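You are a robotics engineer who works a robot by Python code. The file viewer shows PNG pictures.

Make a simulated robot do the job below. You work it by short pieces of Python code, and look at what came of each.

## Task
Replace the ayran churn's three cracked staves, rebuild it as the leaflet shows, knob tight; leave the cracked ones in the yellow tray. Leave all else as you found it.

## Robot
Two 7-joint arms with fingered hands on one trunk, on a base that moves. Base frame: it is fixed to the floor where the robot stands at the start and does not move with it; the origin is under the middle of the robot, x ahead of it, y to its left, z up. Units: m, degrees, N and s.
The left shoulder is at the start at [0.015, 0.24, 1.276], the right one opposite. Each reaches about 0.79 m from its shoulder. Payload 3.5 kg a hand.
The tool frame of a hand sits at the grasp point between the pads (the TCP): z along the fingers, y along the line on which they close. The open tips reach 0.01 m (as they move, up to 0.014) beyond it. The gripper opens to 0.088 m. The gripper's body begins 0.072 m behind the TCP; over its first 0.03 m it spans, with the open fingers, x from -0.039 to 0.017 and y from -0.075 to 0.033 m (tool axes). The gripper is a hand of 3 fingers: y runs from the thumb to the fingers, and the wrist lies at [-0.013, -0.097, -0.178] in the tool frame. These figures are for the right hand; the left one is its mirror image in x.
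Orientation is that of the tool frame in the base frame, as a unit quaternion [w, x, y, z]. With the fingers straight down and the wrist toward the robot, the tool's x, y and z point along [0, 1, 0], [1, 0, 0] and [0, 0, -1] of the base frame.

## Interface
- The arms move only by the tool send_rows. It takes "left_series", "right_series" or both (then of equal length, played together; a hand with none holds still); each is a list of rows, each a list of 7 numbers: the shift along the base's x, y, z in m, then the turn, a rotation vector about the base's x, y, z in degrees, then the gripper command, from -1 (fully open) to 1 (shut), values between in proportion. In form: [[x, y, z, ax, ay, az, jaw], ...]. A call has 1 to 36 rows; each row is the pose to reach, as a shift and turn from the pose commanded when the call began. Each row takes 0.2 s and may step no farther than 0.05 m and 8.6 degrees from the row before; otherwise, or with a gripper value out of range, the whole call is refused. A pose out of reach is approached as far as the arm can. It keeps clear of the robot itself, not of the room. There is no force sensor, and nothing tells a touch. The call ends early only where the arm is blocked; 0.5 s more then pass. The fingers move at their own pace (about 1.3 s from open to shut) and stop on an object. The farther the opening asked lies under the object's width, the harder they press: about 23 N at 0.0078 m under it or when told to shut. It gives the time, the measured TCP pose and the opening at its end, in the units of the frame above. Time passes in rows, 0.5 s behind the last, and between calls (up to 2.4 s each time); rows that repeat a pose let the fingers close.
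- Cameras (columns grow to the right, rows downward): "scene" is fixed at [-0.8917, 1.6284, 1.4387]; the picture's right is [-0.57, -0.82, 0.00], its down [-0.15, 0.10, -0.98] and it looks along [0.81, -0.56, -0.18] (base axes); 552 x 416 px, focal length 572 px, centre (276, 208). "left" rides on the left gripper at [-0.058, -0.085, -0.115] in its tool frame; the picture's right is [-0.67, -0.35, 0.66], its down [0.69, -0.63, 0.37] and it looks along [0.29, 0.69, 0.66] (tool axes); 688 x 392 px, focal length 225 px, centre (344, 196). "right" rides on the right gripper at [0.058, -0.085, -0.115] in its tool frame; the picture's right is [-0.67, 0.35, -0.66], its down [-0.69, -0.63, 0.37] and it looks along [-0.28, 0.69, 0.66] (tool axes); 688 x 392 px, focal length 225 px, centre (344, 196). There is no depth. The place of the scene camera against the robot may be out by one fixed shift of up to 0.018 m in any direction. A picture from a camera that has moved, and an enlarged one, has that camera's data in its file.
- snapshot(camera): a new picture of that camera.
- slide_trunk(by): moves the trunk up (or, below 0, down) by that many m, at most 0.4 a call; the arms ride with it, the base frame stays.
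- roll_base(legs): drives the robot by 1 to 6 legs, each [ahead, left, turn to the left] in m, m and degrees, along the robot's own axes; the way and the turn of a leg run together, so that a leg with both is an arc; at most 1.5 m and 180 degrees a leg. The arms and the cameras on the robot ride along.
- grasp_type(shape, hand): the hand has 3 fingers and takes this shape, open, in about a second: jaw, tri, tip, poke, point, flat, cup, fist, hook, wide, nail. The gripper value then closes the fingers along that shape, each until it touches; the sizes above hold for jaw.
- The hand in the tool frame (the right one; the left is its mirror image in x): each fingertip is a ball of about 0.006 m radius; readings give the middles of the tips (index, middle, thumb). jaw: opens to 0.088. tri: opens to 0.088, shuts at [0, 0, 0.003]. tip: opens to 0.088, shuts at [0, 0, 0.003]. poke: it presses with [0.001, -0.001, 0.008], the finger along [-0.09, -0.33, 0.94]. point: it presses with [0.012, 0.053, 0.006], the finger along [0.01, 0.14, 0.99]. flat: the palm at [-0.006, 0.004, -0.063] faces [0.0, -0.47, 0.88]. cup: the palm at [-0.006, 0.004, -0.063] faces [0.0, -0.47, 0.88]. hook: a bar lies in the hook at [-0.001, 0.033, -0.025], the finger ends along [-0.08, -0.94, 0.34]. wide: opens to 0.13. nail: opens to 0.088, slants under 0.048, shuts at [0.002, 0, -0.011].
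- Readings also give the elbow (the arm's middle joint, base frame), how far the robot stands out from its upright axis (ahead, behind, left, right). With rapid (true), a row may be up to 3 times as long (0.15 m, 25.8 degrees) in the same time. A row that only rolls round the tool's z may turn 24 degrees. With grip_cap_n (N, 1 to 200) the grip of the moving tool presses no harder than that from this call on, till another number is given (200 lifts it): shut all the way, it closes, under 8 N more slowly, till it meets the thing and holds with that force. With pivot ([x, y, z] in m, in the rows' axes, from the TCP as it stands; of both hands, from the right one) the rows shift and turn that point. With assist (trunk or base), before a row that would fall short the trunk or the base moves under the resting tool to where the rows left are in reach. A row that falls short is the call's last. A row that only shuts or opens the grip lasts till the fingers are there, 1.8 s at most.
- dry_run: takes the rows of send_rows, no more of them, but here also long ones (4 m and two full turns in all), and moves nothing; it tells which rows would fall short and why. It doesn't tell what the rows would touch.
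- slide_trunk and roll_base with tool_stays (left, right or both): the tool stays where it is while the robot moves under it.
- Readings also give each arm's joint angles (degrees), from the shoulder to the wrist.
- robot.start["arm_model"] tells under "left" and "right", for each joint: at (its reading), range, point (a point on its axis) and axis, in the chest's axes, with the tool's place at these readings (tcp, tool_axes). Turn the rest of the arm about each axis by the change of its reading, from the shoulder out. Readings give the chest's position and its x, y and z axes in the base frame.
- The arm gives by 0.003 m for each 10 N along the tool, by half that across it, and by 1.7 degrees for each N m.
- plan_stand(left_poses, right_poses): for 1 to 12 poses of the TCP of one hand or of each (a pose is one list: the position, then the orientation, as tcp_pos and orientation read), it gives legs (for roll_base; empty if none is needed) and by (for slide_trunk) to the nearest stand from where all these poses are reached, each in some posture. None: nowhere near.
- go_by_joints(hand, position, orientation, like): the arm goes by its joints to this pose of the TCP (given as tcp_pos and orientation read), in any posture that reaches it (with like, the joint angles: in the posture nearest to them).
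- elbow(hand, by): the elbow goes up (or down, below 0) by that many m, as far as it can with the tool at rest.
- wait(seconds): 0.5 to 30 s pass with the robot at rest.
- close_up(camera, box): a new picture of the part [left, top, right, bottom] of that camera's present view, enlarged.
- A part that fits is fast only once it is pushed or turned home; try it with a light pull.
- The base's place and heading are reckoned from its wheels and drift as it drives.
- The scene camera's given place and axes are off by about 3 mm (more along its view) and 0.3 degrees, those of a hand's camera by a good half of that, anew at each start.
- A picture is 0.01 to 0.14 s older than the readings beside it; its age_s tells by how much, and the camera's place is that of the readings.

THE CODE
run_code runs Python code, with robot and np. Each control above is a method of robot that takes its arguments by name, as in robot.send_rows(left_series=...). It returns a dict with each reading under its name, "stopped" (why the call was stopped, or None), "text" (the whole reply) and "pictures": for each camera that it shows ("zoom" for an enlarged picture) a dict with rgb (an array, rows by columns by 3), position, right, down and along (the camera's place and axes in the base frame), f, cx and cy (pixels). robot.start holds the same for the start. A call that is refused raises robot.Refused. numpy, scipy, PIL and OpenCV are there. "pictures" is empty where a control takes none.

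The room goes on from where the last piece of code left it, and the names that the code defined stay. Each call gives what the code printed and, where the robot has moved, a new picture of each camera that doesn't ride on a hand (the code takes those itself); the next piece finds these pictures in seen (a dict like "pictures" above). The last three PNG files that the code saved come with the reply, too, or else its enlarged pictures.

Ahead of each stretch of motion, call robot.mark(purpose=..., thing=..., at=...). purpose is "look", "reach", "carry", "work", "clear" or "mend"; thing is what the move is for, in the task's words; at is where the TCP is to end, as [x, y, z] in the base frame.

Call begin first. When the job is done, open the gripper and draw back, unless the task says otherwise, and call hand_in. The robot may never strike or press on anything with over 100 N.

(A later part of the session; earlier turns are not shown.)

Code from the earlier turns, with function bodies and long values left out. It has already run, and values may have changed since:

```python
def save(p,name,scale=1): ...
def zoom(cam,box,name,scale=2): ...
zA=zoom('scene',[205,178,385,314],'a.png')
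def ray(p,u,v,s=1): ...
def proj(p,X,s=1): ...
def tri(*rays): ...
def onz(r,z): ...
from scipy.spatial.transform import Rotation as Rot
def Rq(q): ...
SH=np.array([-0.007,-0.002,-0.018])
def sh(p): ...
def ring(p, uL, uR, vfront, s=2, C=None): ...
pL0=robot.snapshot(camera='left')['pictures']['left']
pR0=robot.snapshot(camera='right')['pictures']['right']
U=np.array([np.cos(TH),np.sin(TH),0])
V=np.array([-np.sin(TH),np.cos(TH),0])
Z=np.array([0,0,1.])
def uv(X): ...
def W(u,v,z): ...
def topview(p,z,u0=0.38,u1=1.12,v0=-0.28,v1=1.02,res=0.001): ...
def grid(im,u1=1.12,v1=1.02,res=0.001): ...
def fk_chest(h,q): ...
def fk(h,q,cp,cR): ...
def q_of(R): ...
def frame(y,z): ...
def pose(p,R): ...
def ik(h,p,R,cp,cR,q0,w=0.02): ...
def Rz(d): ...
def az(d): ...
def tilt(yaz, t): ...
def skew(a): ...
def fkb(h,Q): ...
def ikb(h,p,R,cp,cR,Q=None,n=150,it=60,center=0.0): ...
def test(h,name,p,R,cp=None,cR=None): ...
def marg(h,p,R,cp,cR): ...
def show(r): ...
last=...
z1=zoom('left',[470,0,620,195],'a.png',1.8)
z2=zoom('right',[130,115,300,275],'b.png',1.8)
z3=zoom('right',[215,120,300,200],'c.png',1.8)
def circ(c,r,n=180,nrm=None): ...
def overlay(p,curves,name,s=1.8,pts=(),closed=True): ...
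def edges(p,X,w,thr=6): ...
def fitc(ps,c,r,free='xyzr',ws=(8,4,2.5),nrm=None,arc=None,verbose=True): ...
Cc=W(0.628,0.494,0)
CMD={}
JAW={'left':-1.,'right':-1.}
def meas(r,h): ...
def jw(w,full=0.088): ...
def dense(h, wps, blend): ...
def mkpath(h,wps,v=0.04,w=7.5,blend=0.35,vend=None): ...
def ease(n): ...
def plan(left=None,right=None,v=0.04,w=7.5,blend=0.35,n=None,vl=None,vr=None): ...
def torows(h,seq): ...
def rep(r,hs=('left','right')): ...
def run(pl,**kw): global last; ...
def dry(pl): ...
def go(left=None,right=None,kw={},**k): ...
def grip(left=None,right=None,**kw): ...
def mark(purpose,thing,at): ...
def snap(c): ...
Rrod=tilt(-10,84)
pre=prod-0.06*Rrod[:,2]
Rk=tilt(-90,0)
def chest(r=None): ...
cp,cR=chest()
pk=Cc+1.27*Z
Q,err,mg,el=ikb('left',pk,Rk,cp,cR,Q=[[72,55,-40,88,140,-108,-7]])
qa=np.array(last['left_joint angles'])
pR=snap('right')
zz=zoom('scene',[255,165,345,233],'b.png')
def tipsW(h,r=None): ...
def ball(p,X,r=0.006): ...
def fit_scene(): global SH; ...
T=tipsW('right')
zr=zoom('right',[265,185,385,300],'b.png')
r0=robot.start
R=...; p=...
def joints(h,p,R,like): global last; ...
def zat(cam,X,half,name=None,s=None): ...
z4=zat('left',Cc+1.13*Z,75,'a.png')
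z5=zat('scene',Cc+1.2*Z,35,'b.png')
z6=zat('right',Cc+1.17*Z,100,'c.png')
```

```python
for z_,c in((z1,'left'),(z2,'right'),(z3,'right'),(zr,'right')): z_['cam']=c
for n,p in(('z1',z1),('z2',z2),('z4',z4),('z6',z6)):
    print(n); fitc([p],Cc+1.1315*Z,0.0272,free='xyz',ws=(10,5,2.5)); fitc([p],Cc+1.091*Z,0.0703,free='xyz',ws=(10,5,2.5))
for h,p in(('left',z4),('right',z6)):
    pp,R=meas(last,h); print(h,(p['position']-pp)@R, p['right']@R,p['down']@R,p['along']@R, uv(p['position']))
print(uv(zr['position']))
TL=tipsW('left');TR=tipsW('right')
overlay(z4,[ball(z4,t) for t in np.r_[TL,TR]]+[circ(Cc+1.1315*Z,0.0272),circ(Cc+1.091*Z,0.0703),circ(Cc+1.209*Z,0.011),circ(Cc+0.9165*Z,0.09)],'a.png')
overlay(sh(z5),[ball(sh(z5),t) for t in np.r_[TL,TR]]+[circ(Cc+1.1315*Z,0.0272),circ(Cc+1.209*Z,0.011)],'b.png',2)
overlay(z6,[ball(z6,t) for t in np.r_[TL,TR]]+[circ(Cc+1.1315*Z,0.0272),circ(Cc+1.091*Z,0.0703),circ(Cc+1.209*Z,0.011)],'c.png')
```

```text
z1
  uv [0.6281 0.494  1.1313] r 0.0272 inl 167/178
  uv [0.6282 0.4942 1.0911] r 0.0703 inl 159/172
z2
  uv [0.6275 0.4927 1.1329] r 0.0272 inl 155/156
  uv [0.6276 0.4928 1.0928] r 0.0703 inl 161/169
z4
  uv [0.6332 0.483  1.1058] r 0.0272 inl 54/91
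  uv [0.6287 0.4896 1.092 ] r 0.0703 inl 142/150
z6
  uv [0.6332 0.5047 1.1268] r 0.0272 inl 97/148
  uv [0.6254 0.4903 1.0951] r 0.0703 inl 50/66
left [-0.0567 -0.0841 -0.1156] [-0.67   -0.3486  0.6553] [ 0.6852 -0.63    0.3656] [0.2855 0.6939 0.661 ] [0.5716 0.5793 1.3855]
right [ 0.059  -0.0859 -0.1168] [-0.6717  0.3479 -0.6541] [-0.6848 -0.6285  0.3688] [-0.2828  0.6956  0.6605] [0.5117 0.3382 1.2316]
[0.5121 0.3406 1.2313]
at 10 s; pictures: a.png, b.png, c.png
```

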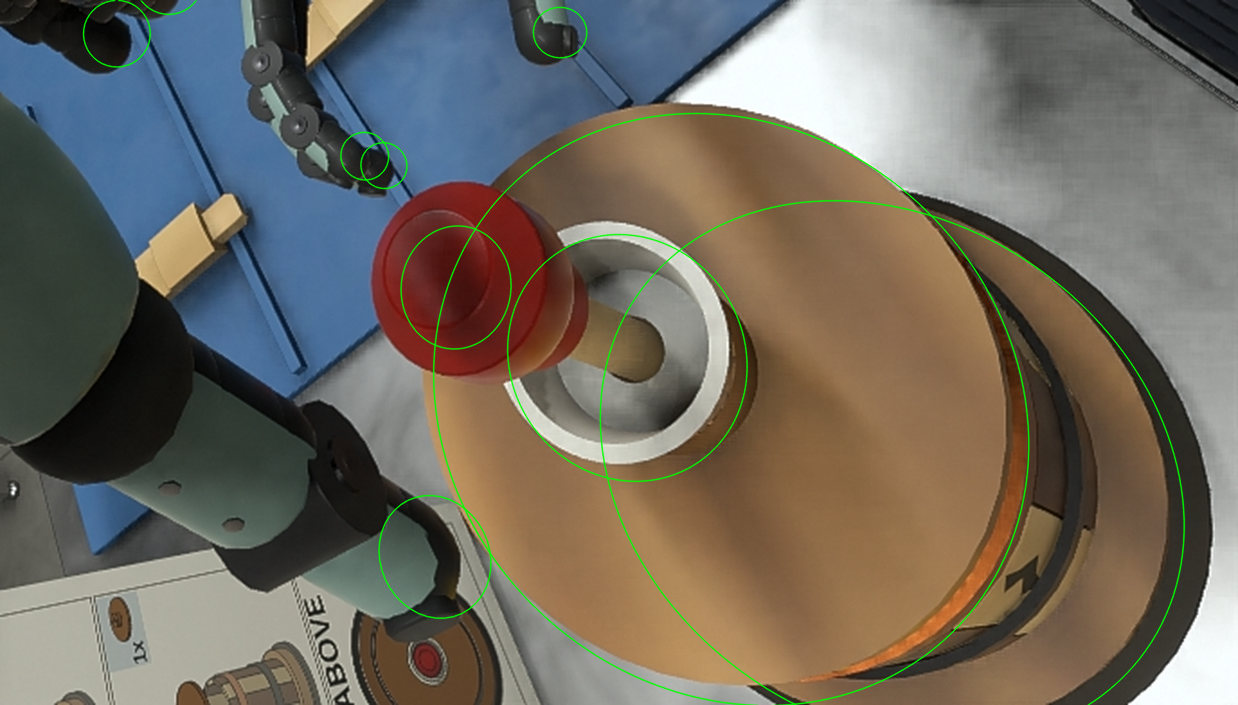

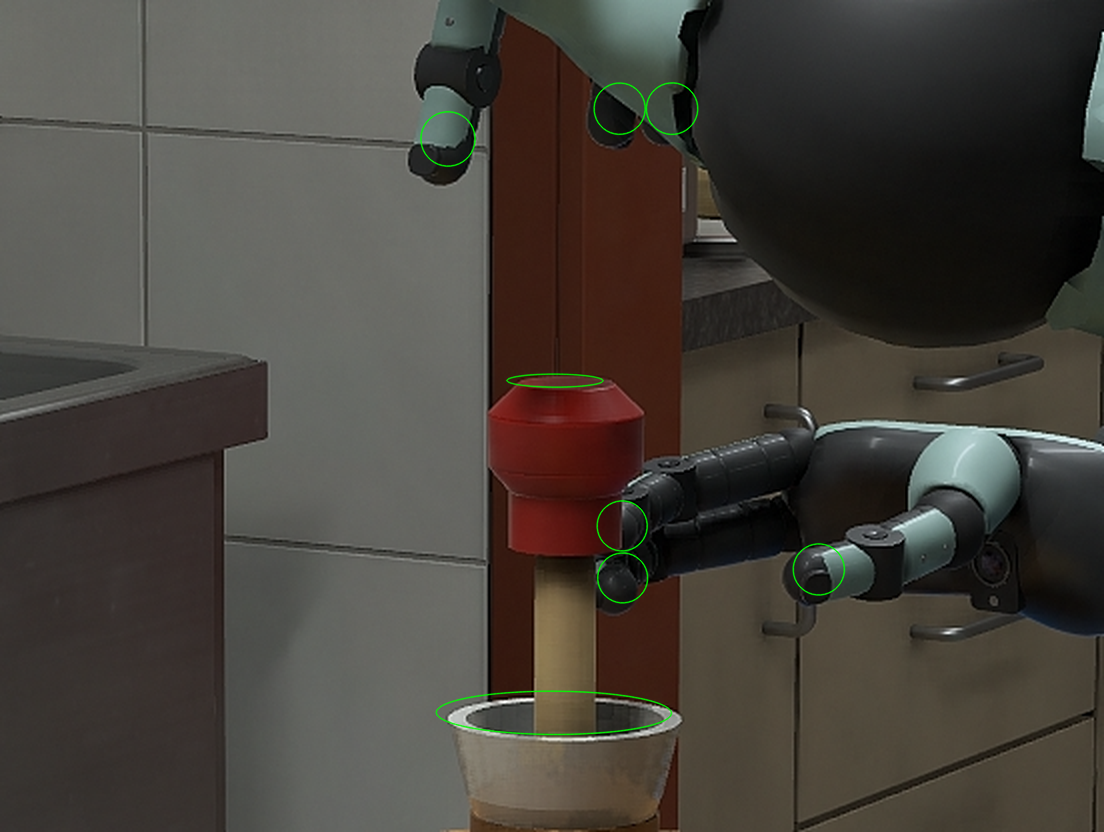

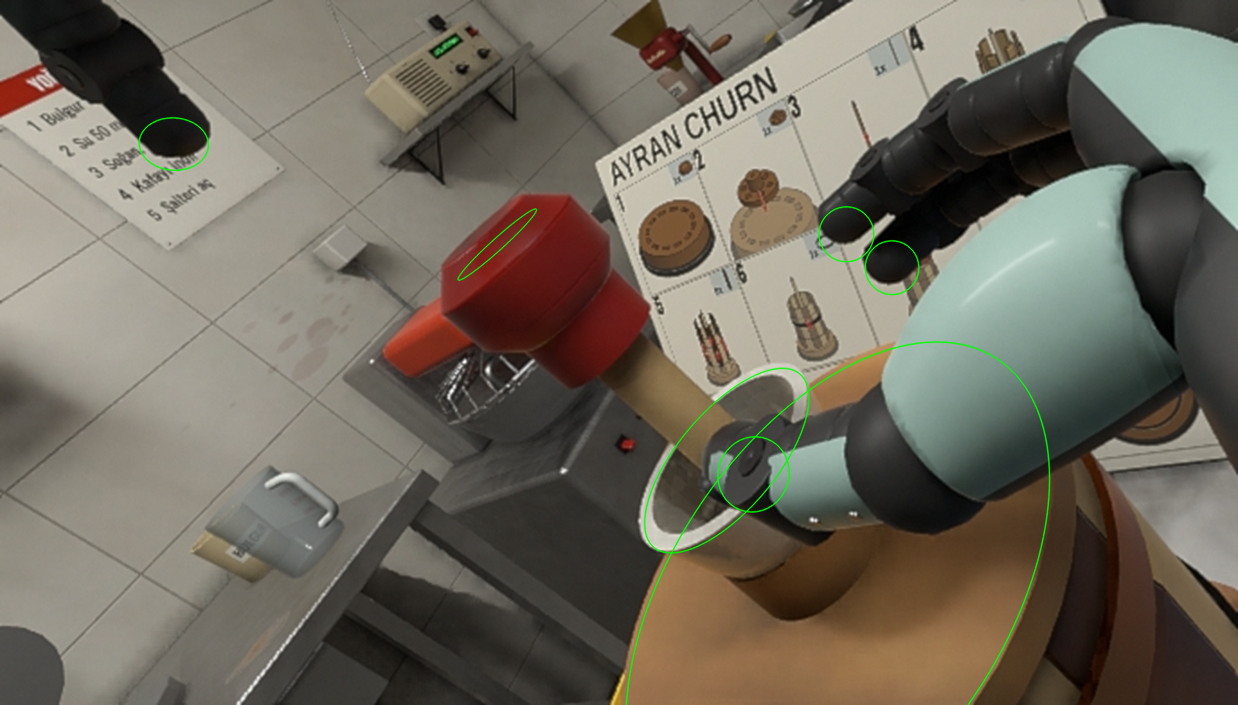

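```python
def sync(h,k=0.7):
    p,R=meas(last,h); p0,R0=CMD[h]
    CMD[h]=(p0+k*(p-p0),Rot.from_rotvec(k*0.6*Rot.from_matrix(R@R0.T).as_rotvec()).as_matrix()@R0)
sync('right',0.95); sync('left',0.3)
Cc=W(0.626,0.4905,0)
SH=SH+0.0015*np.array(zA['right'])*1.0+np.array([0,0,0.0028])
prod=Cc+1.1535*Z-0.002*Rrod[:,2]
pkn=Cc+1.2005*Z
Rk=tilt(-90,0)
pl=plan(left=[(pkn+0.03*Z,Rk,jw(0.055)),(pkn,Rk,None)],right=[(prod-0.03*Rrod[:,2],Rrod,jw(0.035)),(prod,Rrod,None)],v=0.02)
dry(pl)
mark('reach','knob and rod',pkn)
run(pl)
z4=zat('left',Cc+1.18*Z,50,'a.png'); z5=zat('scene',Cc+1.17*Z,35,'b.png'); z6=zat('right',Cc+1.17*Z,70,'c.png')
print(uv(tipsW('right').mean(0)),[uv(t) for t in tipsW('right')],[uv(t) for t in tipsW('left')])
```

```text
dry 5 every row is in reach
left fingertips at the last pose, as now bent (base frame): [[0.367, 0.667, 1.199], [0.38, 0.673, 1.198], [0.329, 0.759, 1.2]]
right fingertips at the last pose, as now bent (base frame): [[0.376, 0.723, 1.158], [0.378, 0.721, 1.145], [0.322, 0.705, 1.154]]
t 12.0 stopped None
  left [0.6249 0.4891 1.2   ] err mm [-1.1 -1.4 -0.5] rot 0.2 w 0.0562 q [  70   50  -35   81  140 -110   -8] el [0.42 0.73 1.26]
  right [0.6254 0.4887 1.1542] err mm [-0.2  0.2  0.5] rot 0.1 w 0.0357 q [ 49  15 -51  97   6 -42 147] el [0.39 0.07 1.09]
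[0.6333 0.4899 1.152 ] [array([0.6482, 0.4883, 1.1585]), array([0.6499, 0.4867, 1.144 ]), array([0.6018, 0.4946, 1.1535])] [array([0.6196, 0.4558, 1.196 ]), array([0.6337, 0.4559, 1.1974]), array([0.6254, 0.5225, 1.1972])]
at 12 s; pictures: scene, a.png, b.png, c.png
```

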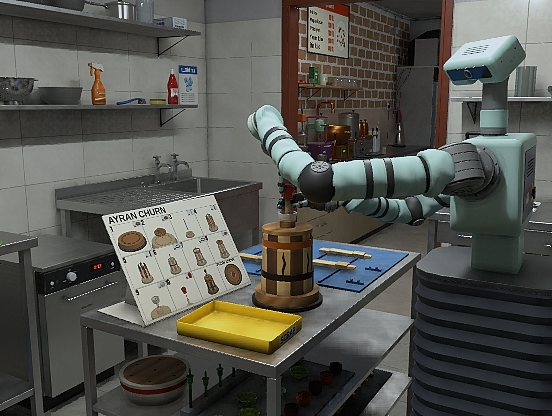

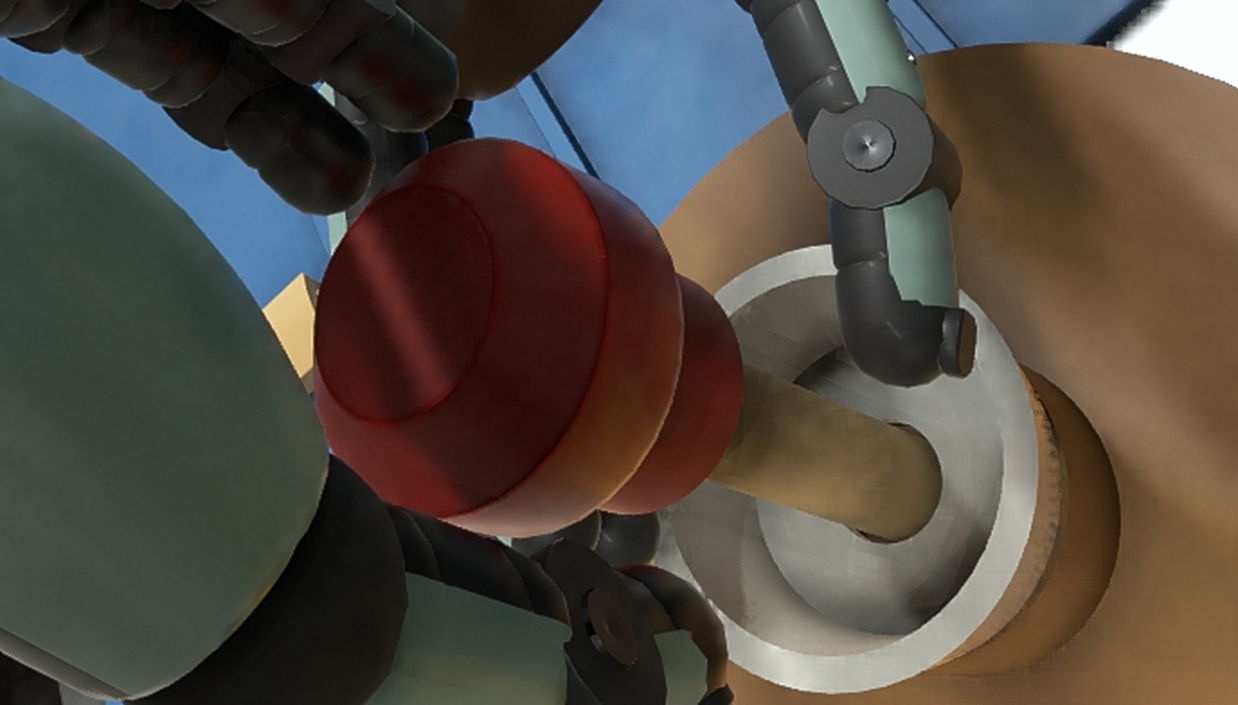

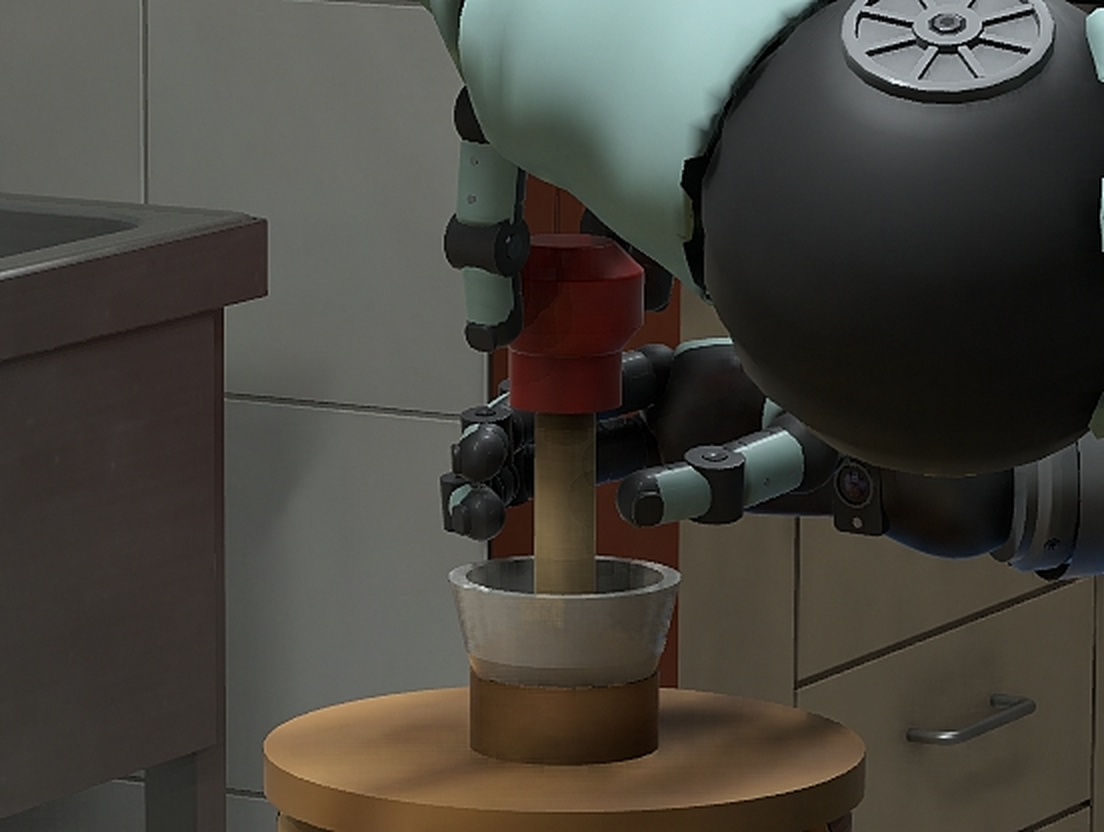

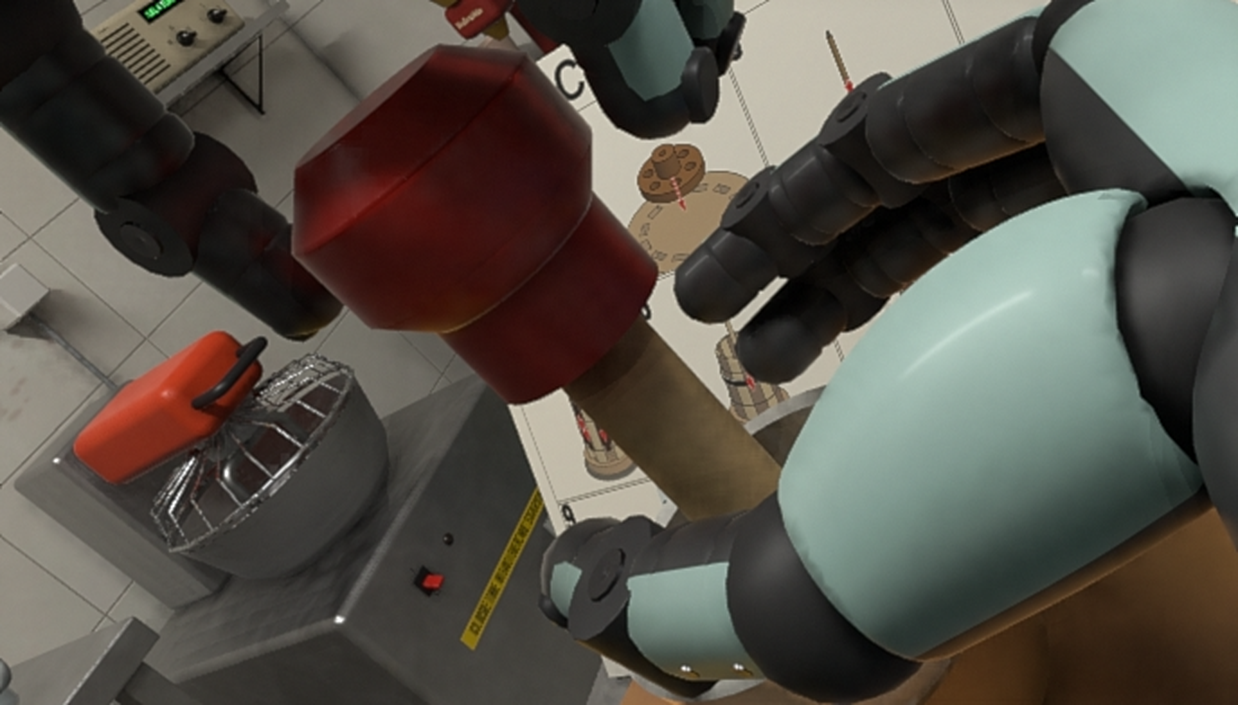

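```python
mark('work','knob',pkn)
grip(left=1.0,right=1.0)
print(last['left_fingertips'],last['right_fingertips'])
print([l for l in last['text'].split('\n') if 'allow' in l])
def roll(h,y0,y1,p0,p1,step=20,jaw=None,t=0):
    n=int(np.ceil(abs(y1-y0)/step))+1; s=ease(n)
    return [(p0+(p1-p0)*k,tilt(y0+(y1-y0)*k,t),JAW[h] if jaw is None else jaw) for k in s]
dry({'left':roll('left',-90,70,pkn,pkn,step=8)})
z4=zat('left',Cc+1.18*Z,50,'a.png'); z5=zat('scene',Cc+1.17*Z,35,'b.png'); z6=zat('right',Cc+1.17*Z,70,'c.png')
```

```text
t 14.1 stopped None
  left [0.6249 0.4888 1.2   ] err mm [-1.1 -1.7 -0.5] rot 0.2 w 0.0244 q [  70   50  -35   81  140 -110   -8] el [0.42 0.73 1.26]
  right [0.6255 0.4882 1.1544] err mm [-0.1 -0.3  0.7] rot 0.1 w 0.0074 q [ 49  15 -51  97   6 -42 147] el [0.39 0.07 1.09]
[[-0.0063, 0.0185, 0.0043], [0.0092, 0.0165, 0.0027], [0.0003, -0.0223, 0.0026]] [[0.0024, 0.0078, 0.002], [-0.0085, 0.0084, 0.0041], [-0.0006, -0.0117, 0.0018]]
["left joints allow a turn about the tool's z of: [30.0, -180.0]", "right joints allow a turn about the tool's z of: [70.0, -320.0]"]
dry 21 every row is in reach
left fingertips at the last pose, as now bent (base frame): [[0.354, 0.733, 1.197], [0.34, 0.73, 1.198], [0.353, 0.691, 1.198]]
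at 14 s; pictures: scene, a.png, b.png, c.png
```

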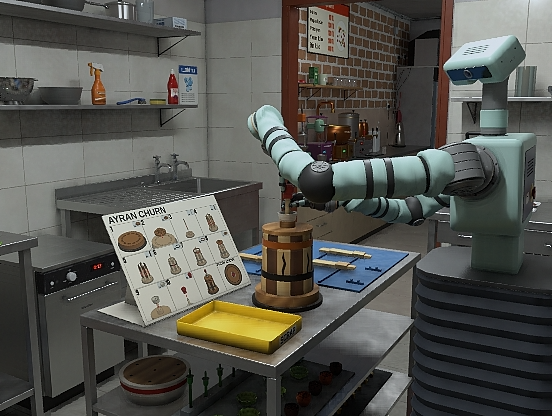

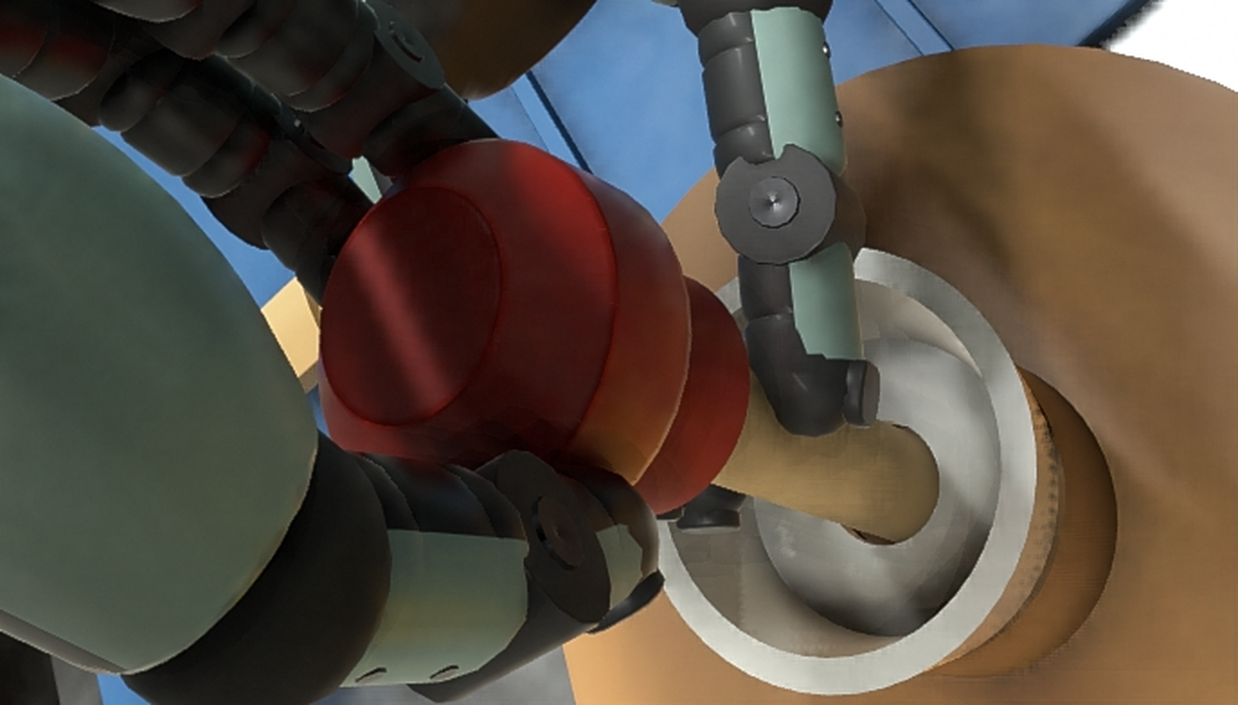

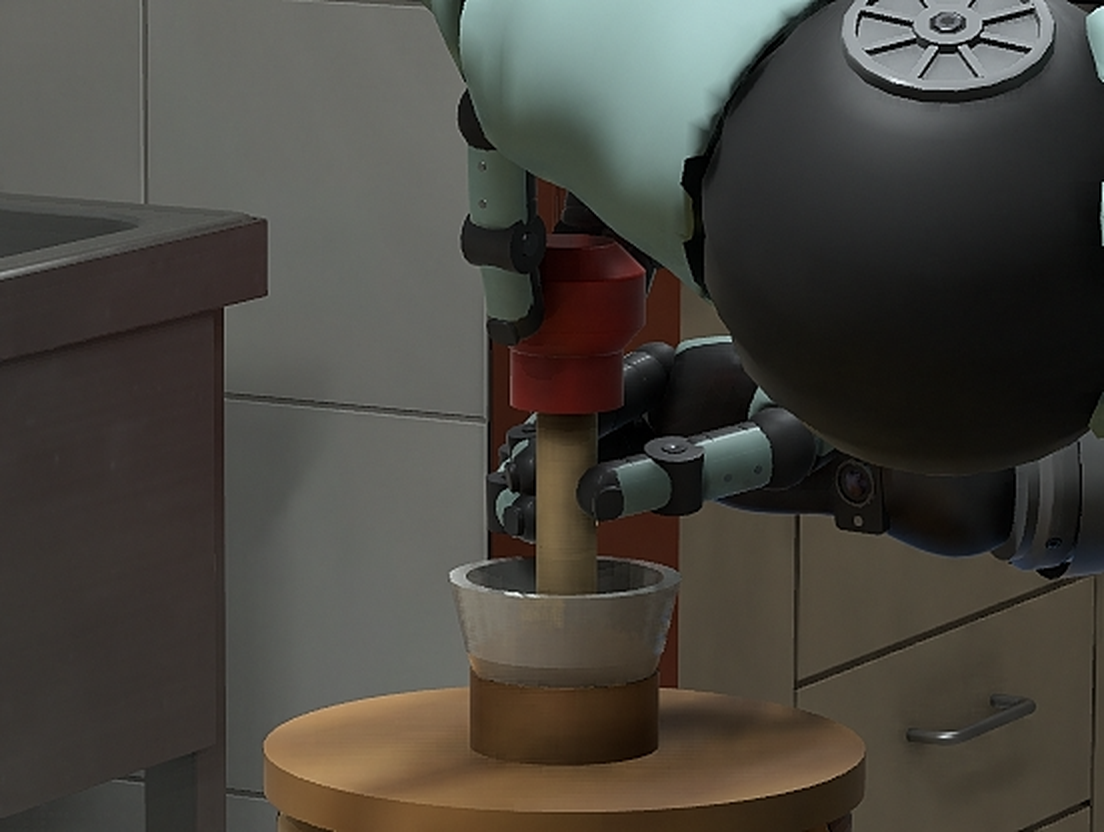

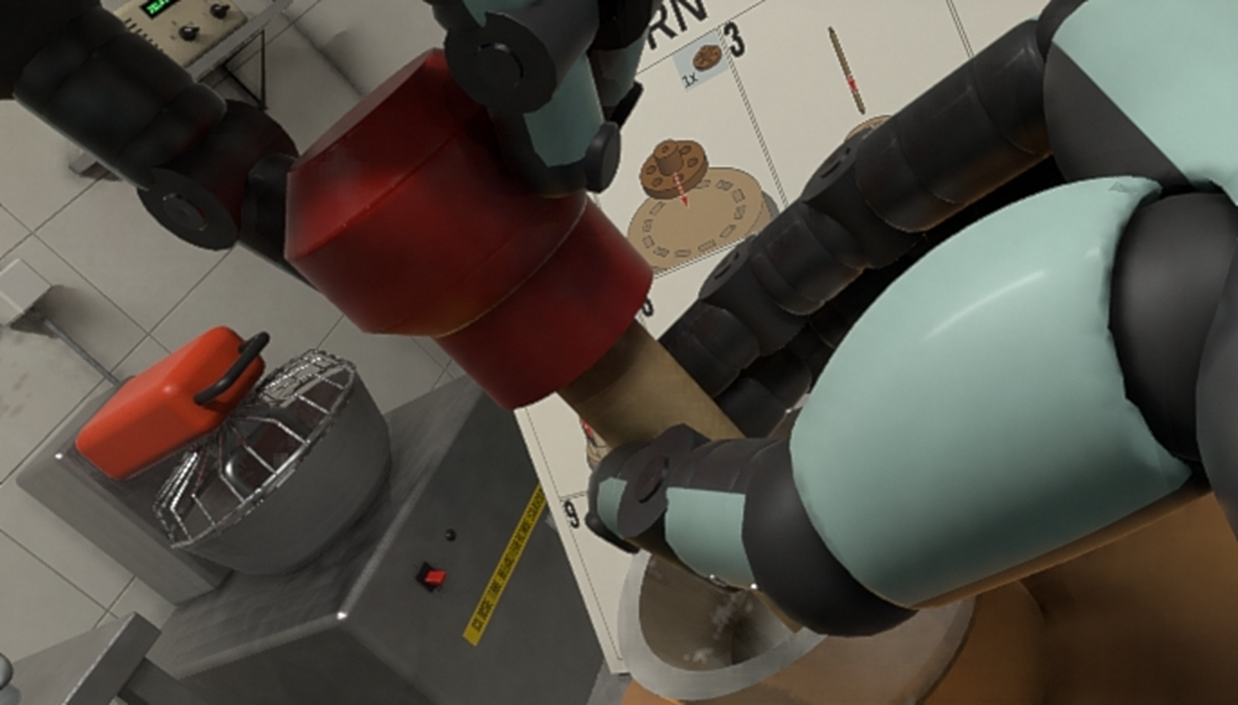

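```python
z5a=z5
run({'left':roll('left',-90,60,pkn,pkn+0.001*Z,step=14)})
rep(last,['right']); print(last['left_fingertips'],last['right_fingertips'])
z4=zat('left',Cc+1.18*Z,50,'a.png'); z5=zat('scene',Cc+1.17*Z,35,'b.png'); z6=zat('right',Cc+1.17*Z,70,'c.png')
```

```text
t 17.0 stopped None
  left [0.6248 0.4903 1.2021] err mm [-1.2 -0.2  0.6] rot 0.5 w 0.0213 q [ 112   48  -94   96  129 -126  170] el [0.42 0.66 1.42]
t 17.0 stopped None
  right [0.6248 0.4855 1.1551] err mm [-0.9 -3.1  1.4] rot 0.2 w 0.0059 q [ 49  15 -51  97   6 -42 147] el [0.39 0.07 1.09]
[[-0.0047, 0.0186, 0.004], [0.0091, 0.0162, 0.004], [0.0006, -0.0223, 0.0031]] [[0.0027, 0.0095, 0.002], [-0.011, 0.0101, 0.0042], [-0.0003, -0.01, 0.0017]]
at 17 s; pictures: scene, a.png, b.png, c.png
```

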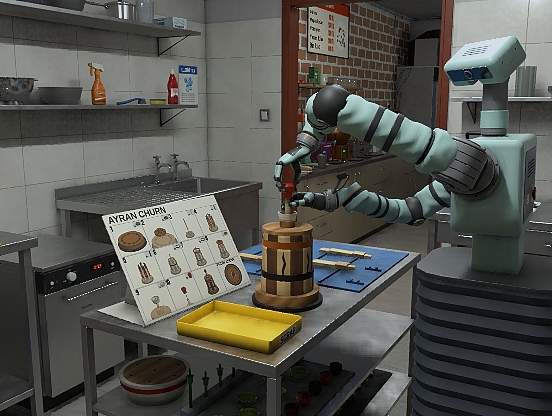

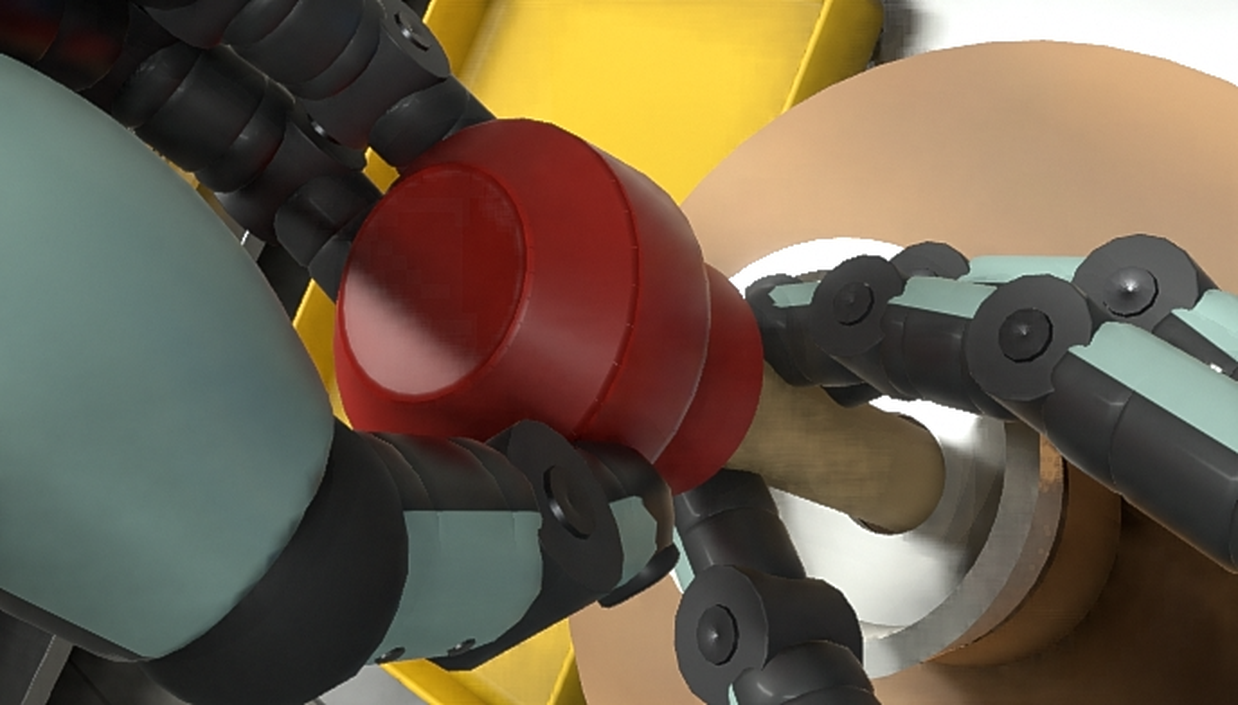

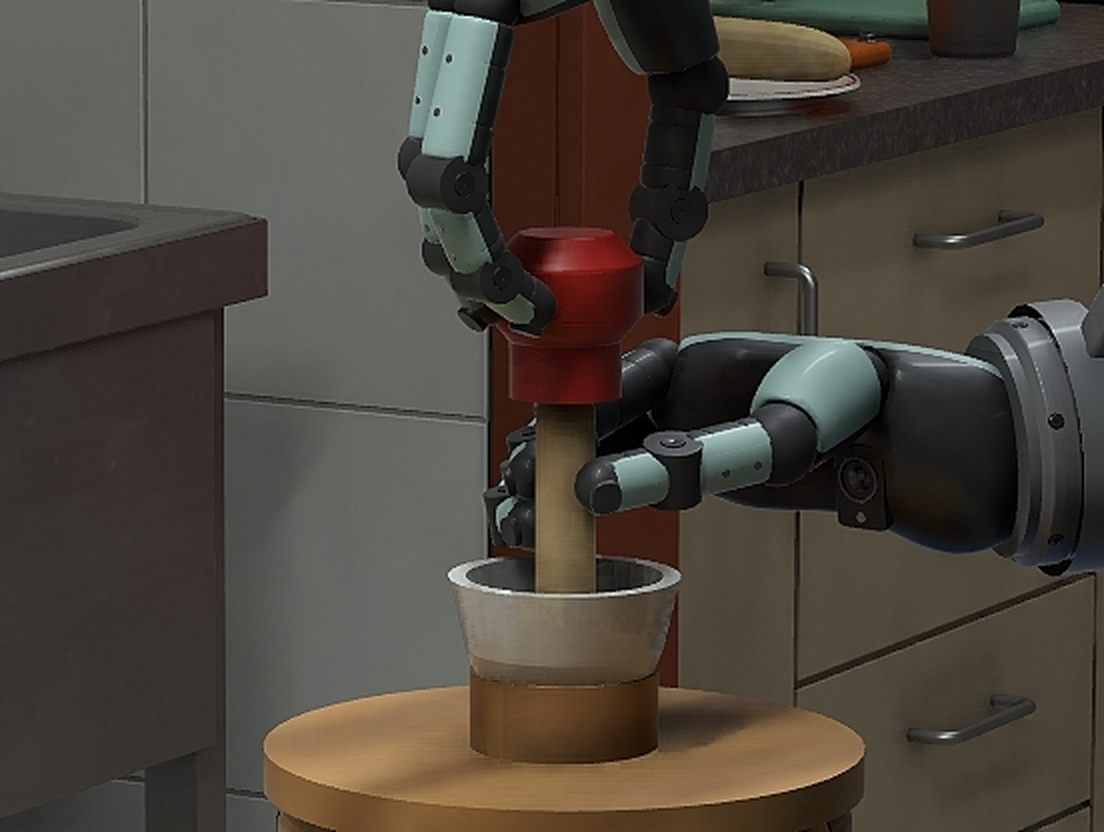

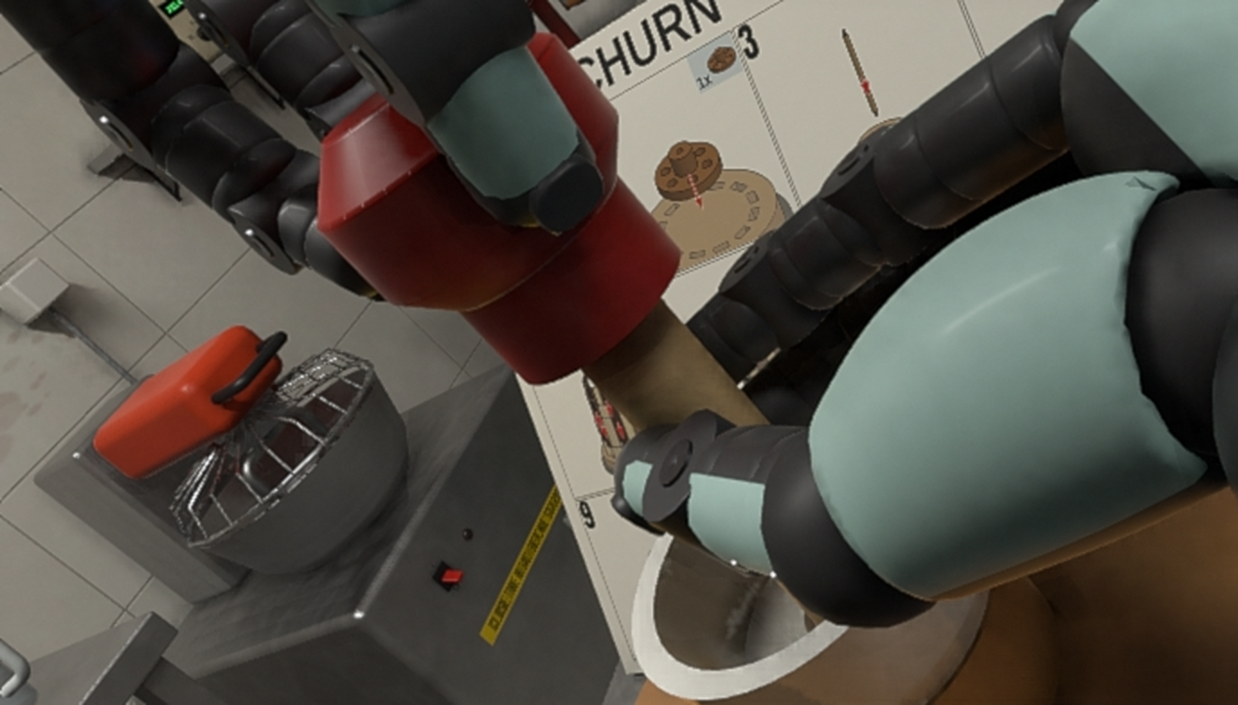

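```python
def hold(h,n): return [(CMD[h][0],CMD[h][1],JAW[h])]*n
def both(seq,h='left'):
    o='right' if h=='left' else 'left'
    return {h:seq,o:hold(o,len(seq))}
def knob_gap():
    z=zat('scene',Cc+1.17*Z,35,'b.png'); im=z['rgb'].astype(float)
    q=proj(sh(z),Cc+1.172*Z); u=int(q[0])-6
    col=im[:,u-3:u+4].mean(1); red=(col[:,0]>1.9*col[:,1])&(col[:,0]>25)
    vs=np.where(red[int(q[1])-40:int(q[1])+15])[0]+int(q[1])-40
    print('knob bottom row',vs.max()+1, 'z %.4f'%(1.172-(vs.max()+1-q[1])*1.54/z['f'])); return z
def stroke(y_from,y0,y1,p0,p1,wopen=0.052,step=16):
    p,R=CMD['left']
    seq=[(p,R,jw(wopen))]+roll('left',y_from,y0,p,p0,step=22,jaw=jw(wopen))+[(p0,tilt(y0,0),1.0)]
    run(both(seq))
    run(both(roll('left',y0,y1,p0,p1,step=step)))
mark('work','knob',pkn+0.004*Z)
stroke(60,-95,55,pkn+0.002*Z,pkn+0.004*Z)
z5=knob_gap(); z6=zat('right',Cc+1.17*Z,50,'c.png')
```

```text
t 22.7 stopped None
  left [0.6273 0.4897 1.2031] err mm [ 1.3 -0.8  0.6] rot 0.4 w 0.0252 q [  75   52  -44   79  146 -108  -16] el [0.42 0.73 1.28]
  right [0.6237 0.489  1.1532] err mm [-2.   0.5 -0.5] rot 0.2 w 0.0071 q [ 50  15 -51  98   6 -43 148] el [0.39 0.07 1.09]
t 25.4 stopped None
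  left [0.6258 0.4904 1.2046] err mm [-0.2 -0.1  0.1] rot 0.4 w 0.0222 q [ 112   50  -93   98  126 -124  165] el [0.42 0.67 1.42]
  right [0.6257 0.4858 1.1549] err mm [ 0.1 -2.7  1.2] rot 0.2 w 0.007 q [ 50  15 -51  98   7 -43 148] el [0.39 0.07 1.09]
knob bottom row 200 z 1.1738
at 25 s; pictures: scene, b.png, c.png
```

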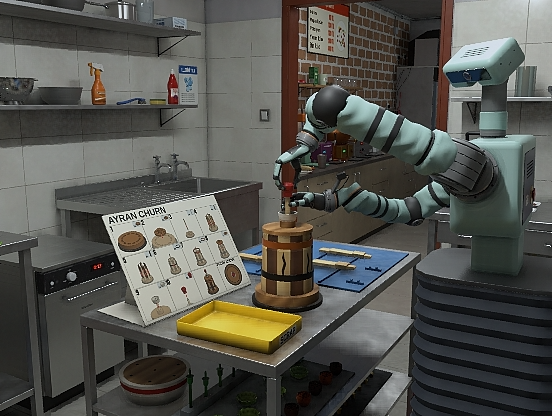

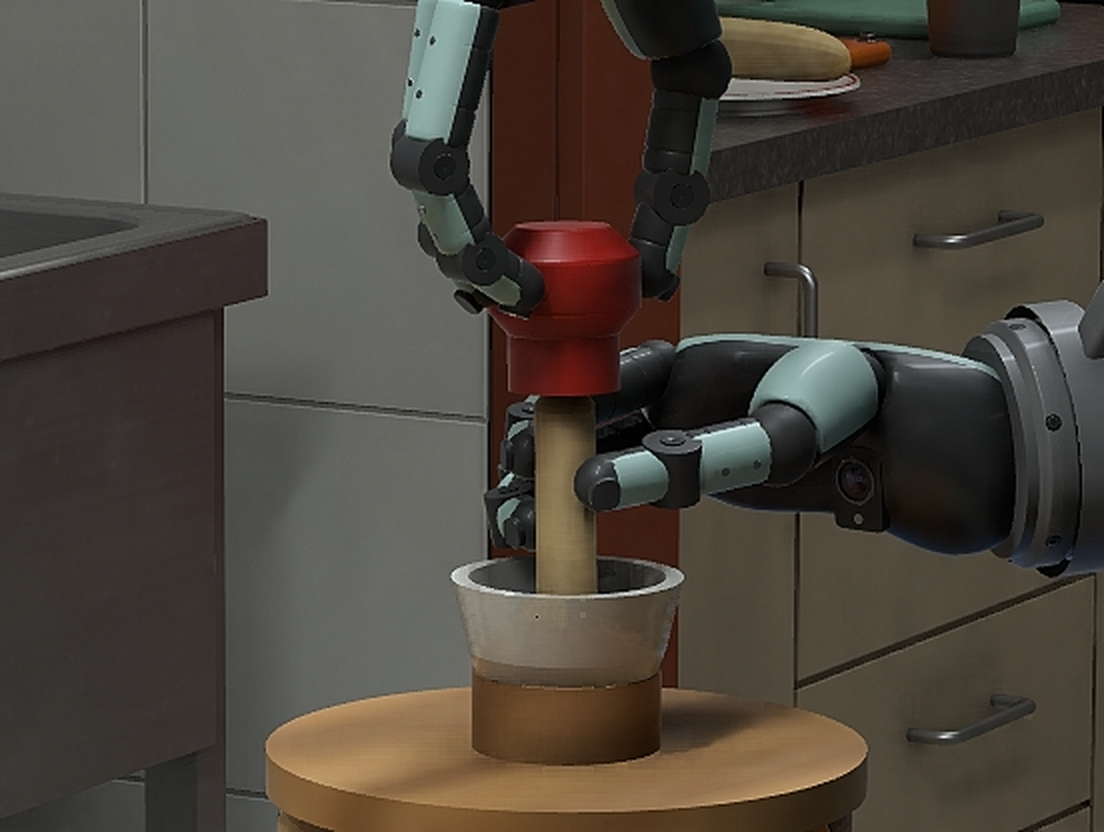

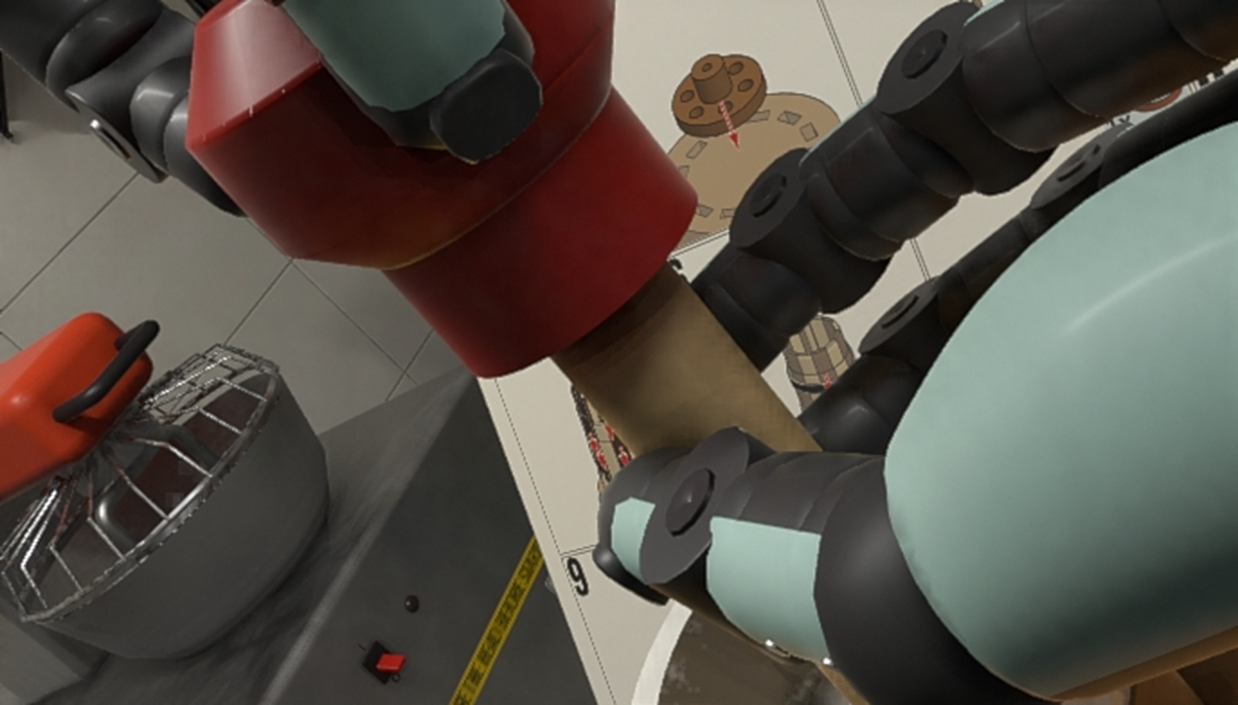

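```python
print(last['right_fingertips'])
mark('work','knob',pkn+0.006*Z)
stroke(55,-95,55,pkn+0.003*Z,pkn+0.006*Z)
print(last['right_fingertips'])
z5=knob_gap()
```

```text
[[0.0058, 0.0087, 0.0033], [-0.0129, 0.0079, 0.0034], [0.003, -0.0116, 0.0018]]
t 30.1 stopped None
  left [0.6251 0.4902 1.2041] err mm [-0.9 -0.3  0.6] rot 0.3 w 0.0287 q [  77   53  -45   78  148 -107  -16] el [0.42 0.73 1.28]
  right [0.6243 0.4877 1.1539] err mm [-1.4 -0.8  0.2] rot 0.2 w 0.0067 q [ 50  15 -51  98   7 -44 148] el [0.39 0.07 1.08]
t 33.2 stopped None
  left [0.6267 0.4899 1.2062] err mm [ 0.7 -0.6 -0.3] rot 0.3 w 0.0221 q [ 112   50  -93   98  126 -124  164] el [0.42 0.67 1.42]
  right [0.6246 0.4851 1.155 ] err mm [-1.1 -3.4  1.3] rot 0.3 w 0.0069 q [ 50  15 -51  98   7 -43 148] el [0.39 0.07 1.09]
[[0.0047, 0.0097, 0.0031], [-0.0083, 0.0085, 0.004], [0.0023, -0.0111, 0.0017]]
knob bottom row 195 z 1.1761
at 33 s; pictures: scene, b.png
```

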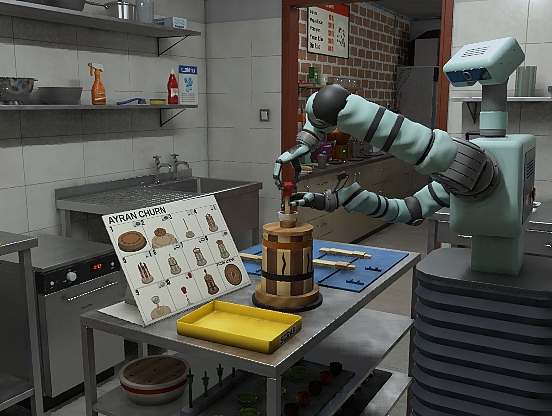

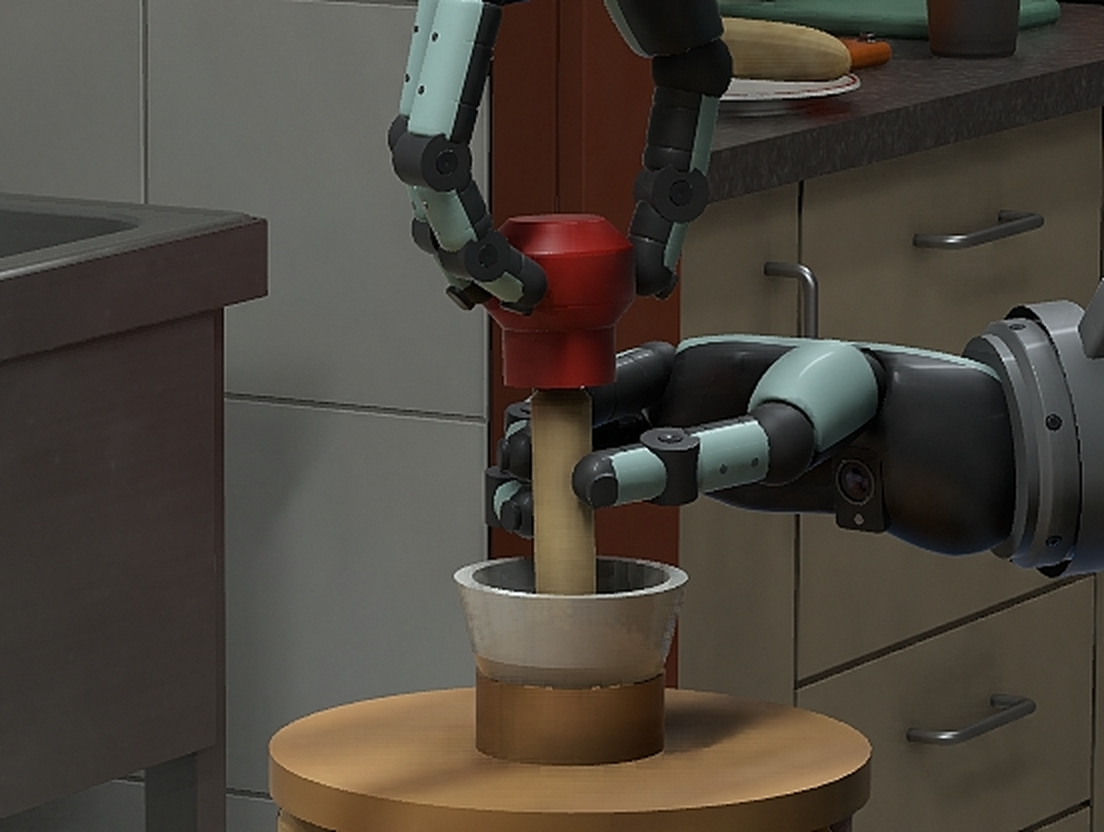

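```python
prodC=CMD['right'][0].copy(); RrodC=CMD['right'][1].copy()
def comp(yaw): return prodC+V*0.003*np.clip((yaw+60)/115,0,1)+U*0.0005
def yawof(R): y=uv(R[:,1]); return np.degrees(np.arctan2(y[1],y[0]))
def withrod(seq): return {'left':seq,'right':[(comp(yawof(R)),RrodC,JAW['right']) for p,R,j in seq]}
def stroke(y_from,y0,y1,p0,p1,wopen=0.052,step=16):
    p,R=CMD['left']
    seq=[(p,R,jw(wopen))]+roll('left',y_from,y0,p,p0,step=22,jaw=jw(wopen))+[(p0,tilt(y0,0),1.0)]
    run(withrod(seq))
    run(withrod(roll('left',y0,y1,p0,p1,step=step)))
pkn=W(0.625,0.490,1.2005)
mark('work','knob',pkn+0.009*Z)
stroke(55,-95,55,pkn+0.005*Z,pkn+0.009*Z)
print(last['right_fingertips'])
z5=knob_gap()
```

```text
t 37.1 stopped None
  left [0.6242 0.4889 1.2063] err mm [-0.8 -1.1  0.8] rot 0.3 w 0.0275 q [  76   53  -45   79  148 -107  -16] el [0.42 0.73 1.29]
  right [0.6261 0.488  1.154 ] err mm [-0.  -0.5  0.3] rot 0.2 w 0.0074 q [ 50  15 -51  98   7 -43 148] el [0.39 0.07 1.09]
t 39.8 stopped None
  left [0.6265 0.4902 1.2077] err mm [ 1.5  0.2 -1.8] rot 0.4 w 0.0249 q [ 113   50  -94   97  127 -124  164] el [0.42 0.67 1.43]
  right [0.6259 0.4896 1.1546] err mm [-0.3 -1.9  0.9] rot 0.2 w 0.0069 q [ 50  15 -51  98   7 -43 148] el [0.39 0.07 1.09]
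[[0.0044, 0.0078, 0.0029], [-0.011, 0.0082, 0.0029], [-0.0004, -0.0124, 0.0011]]
knob bottom row 199 z 1.1742
at 40 s; pictures: scene, b.png
```

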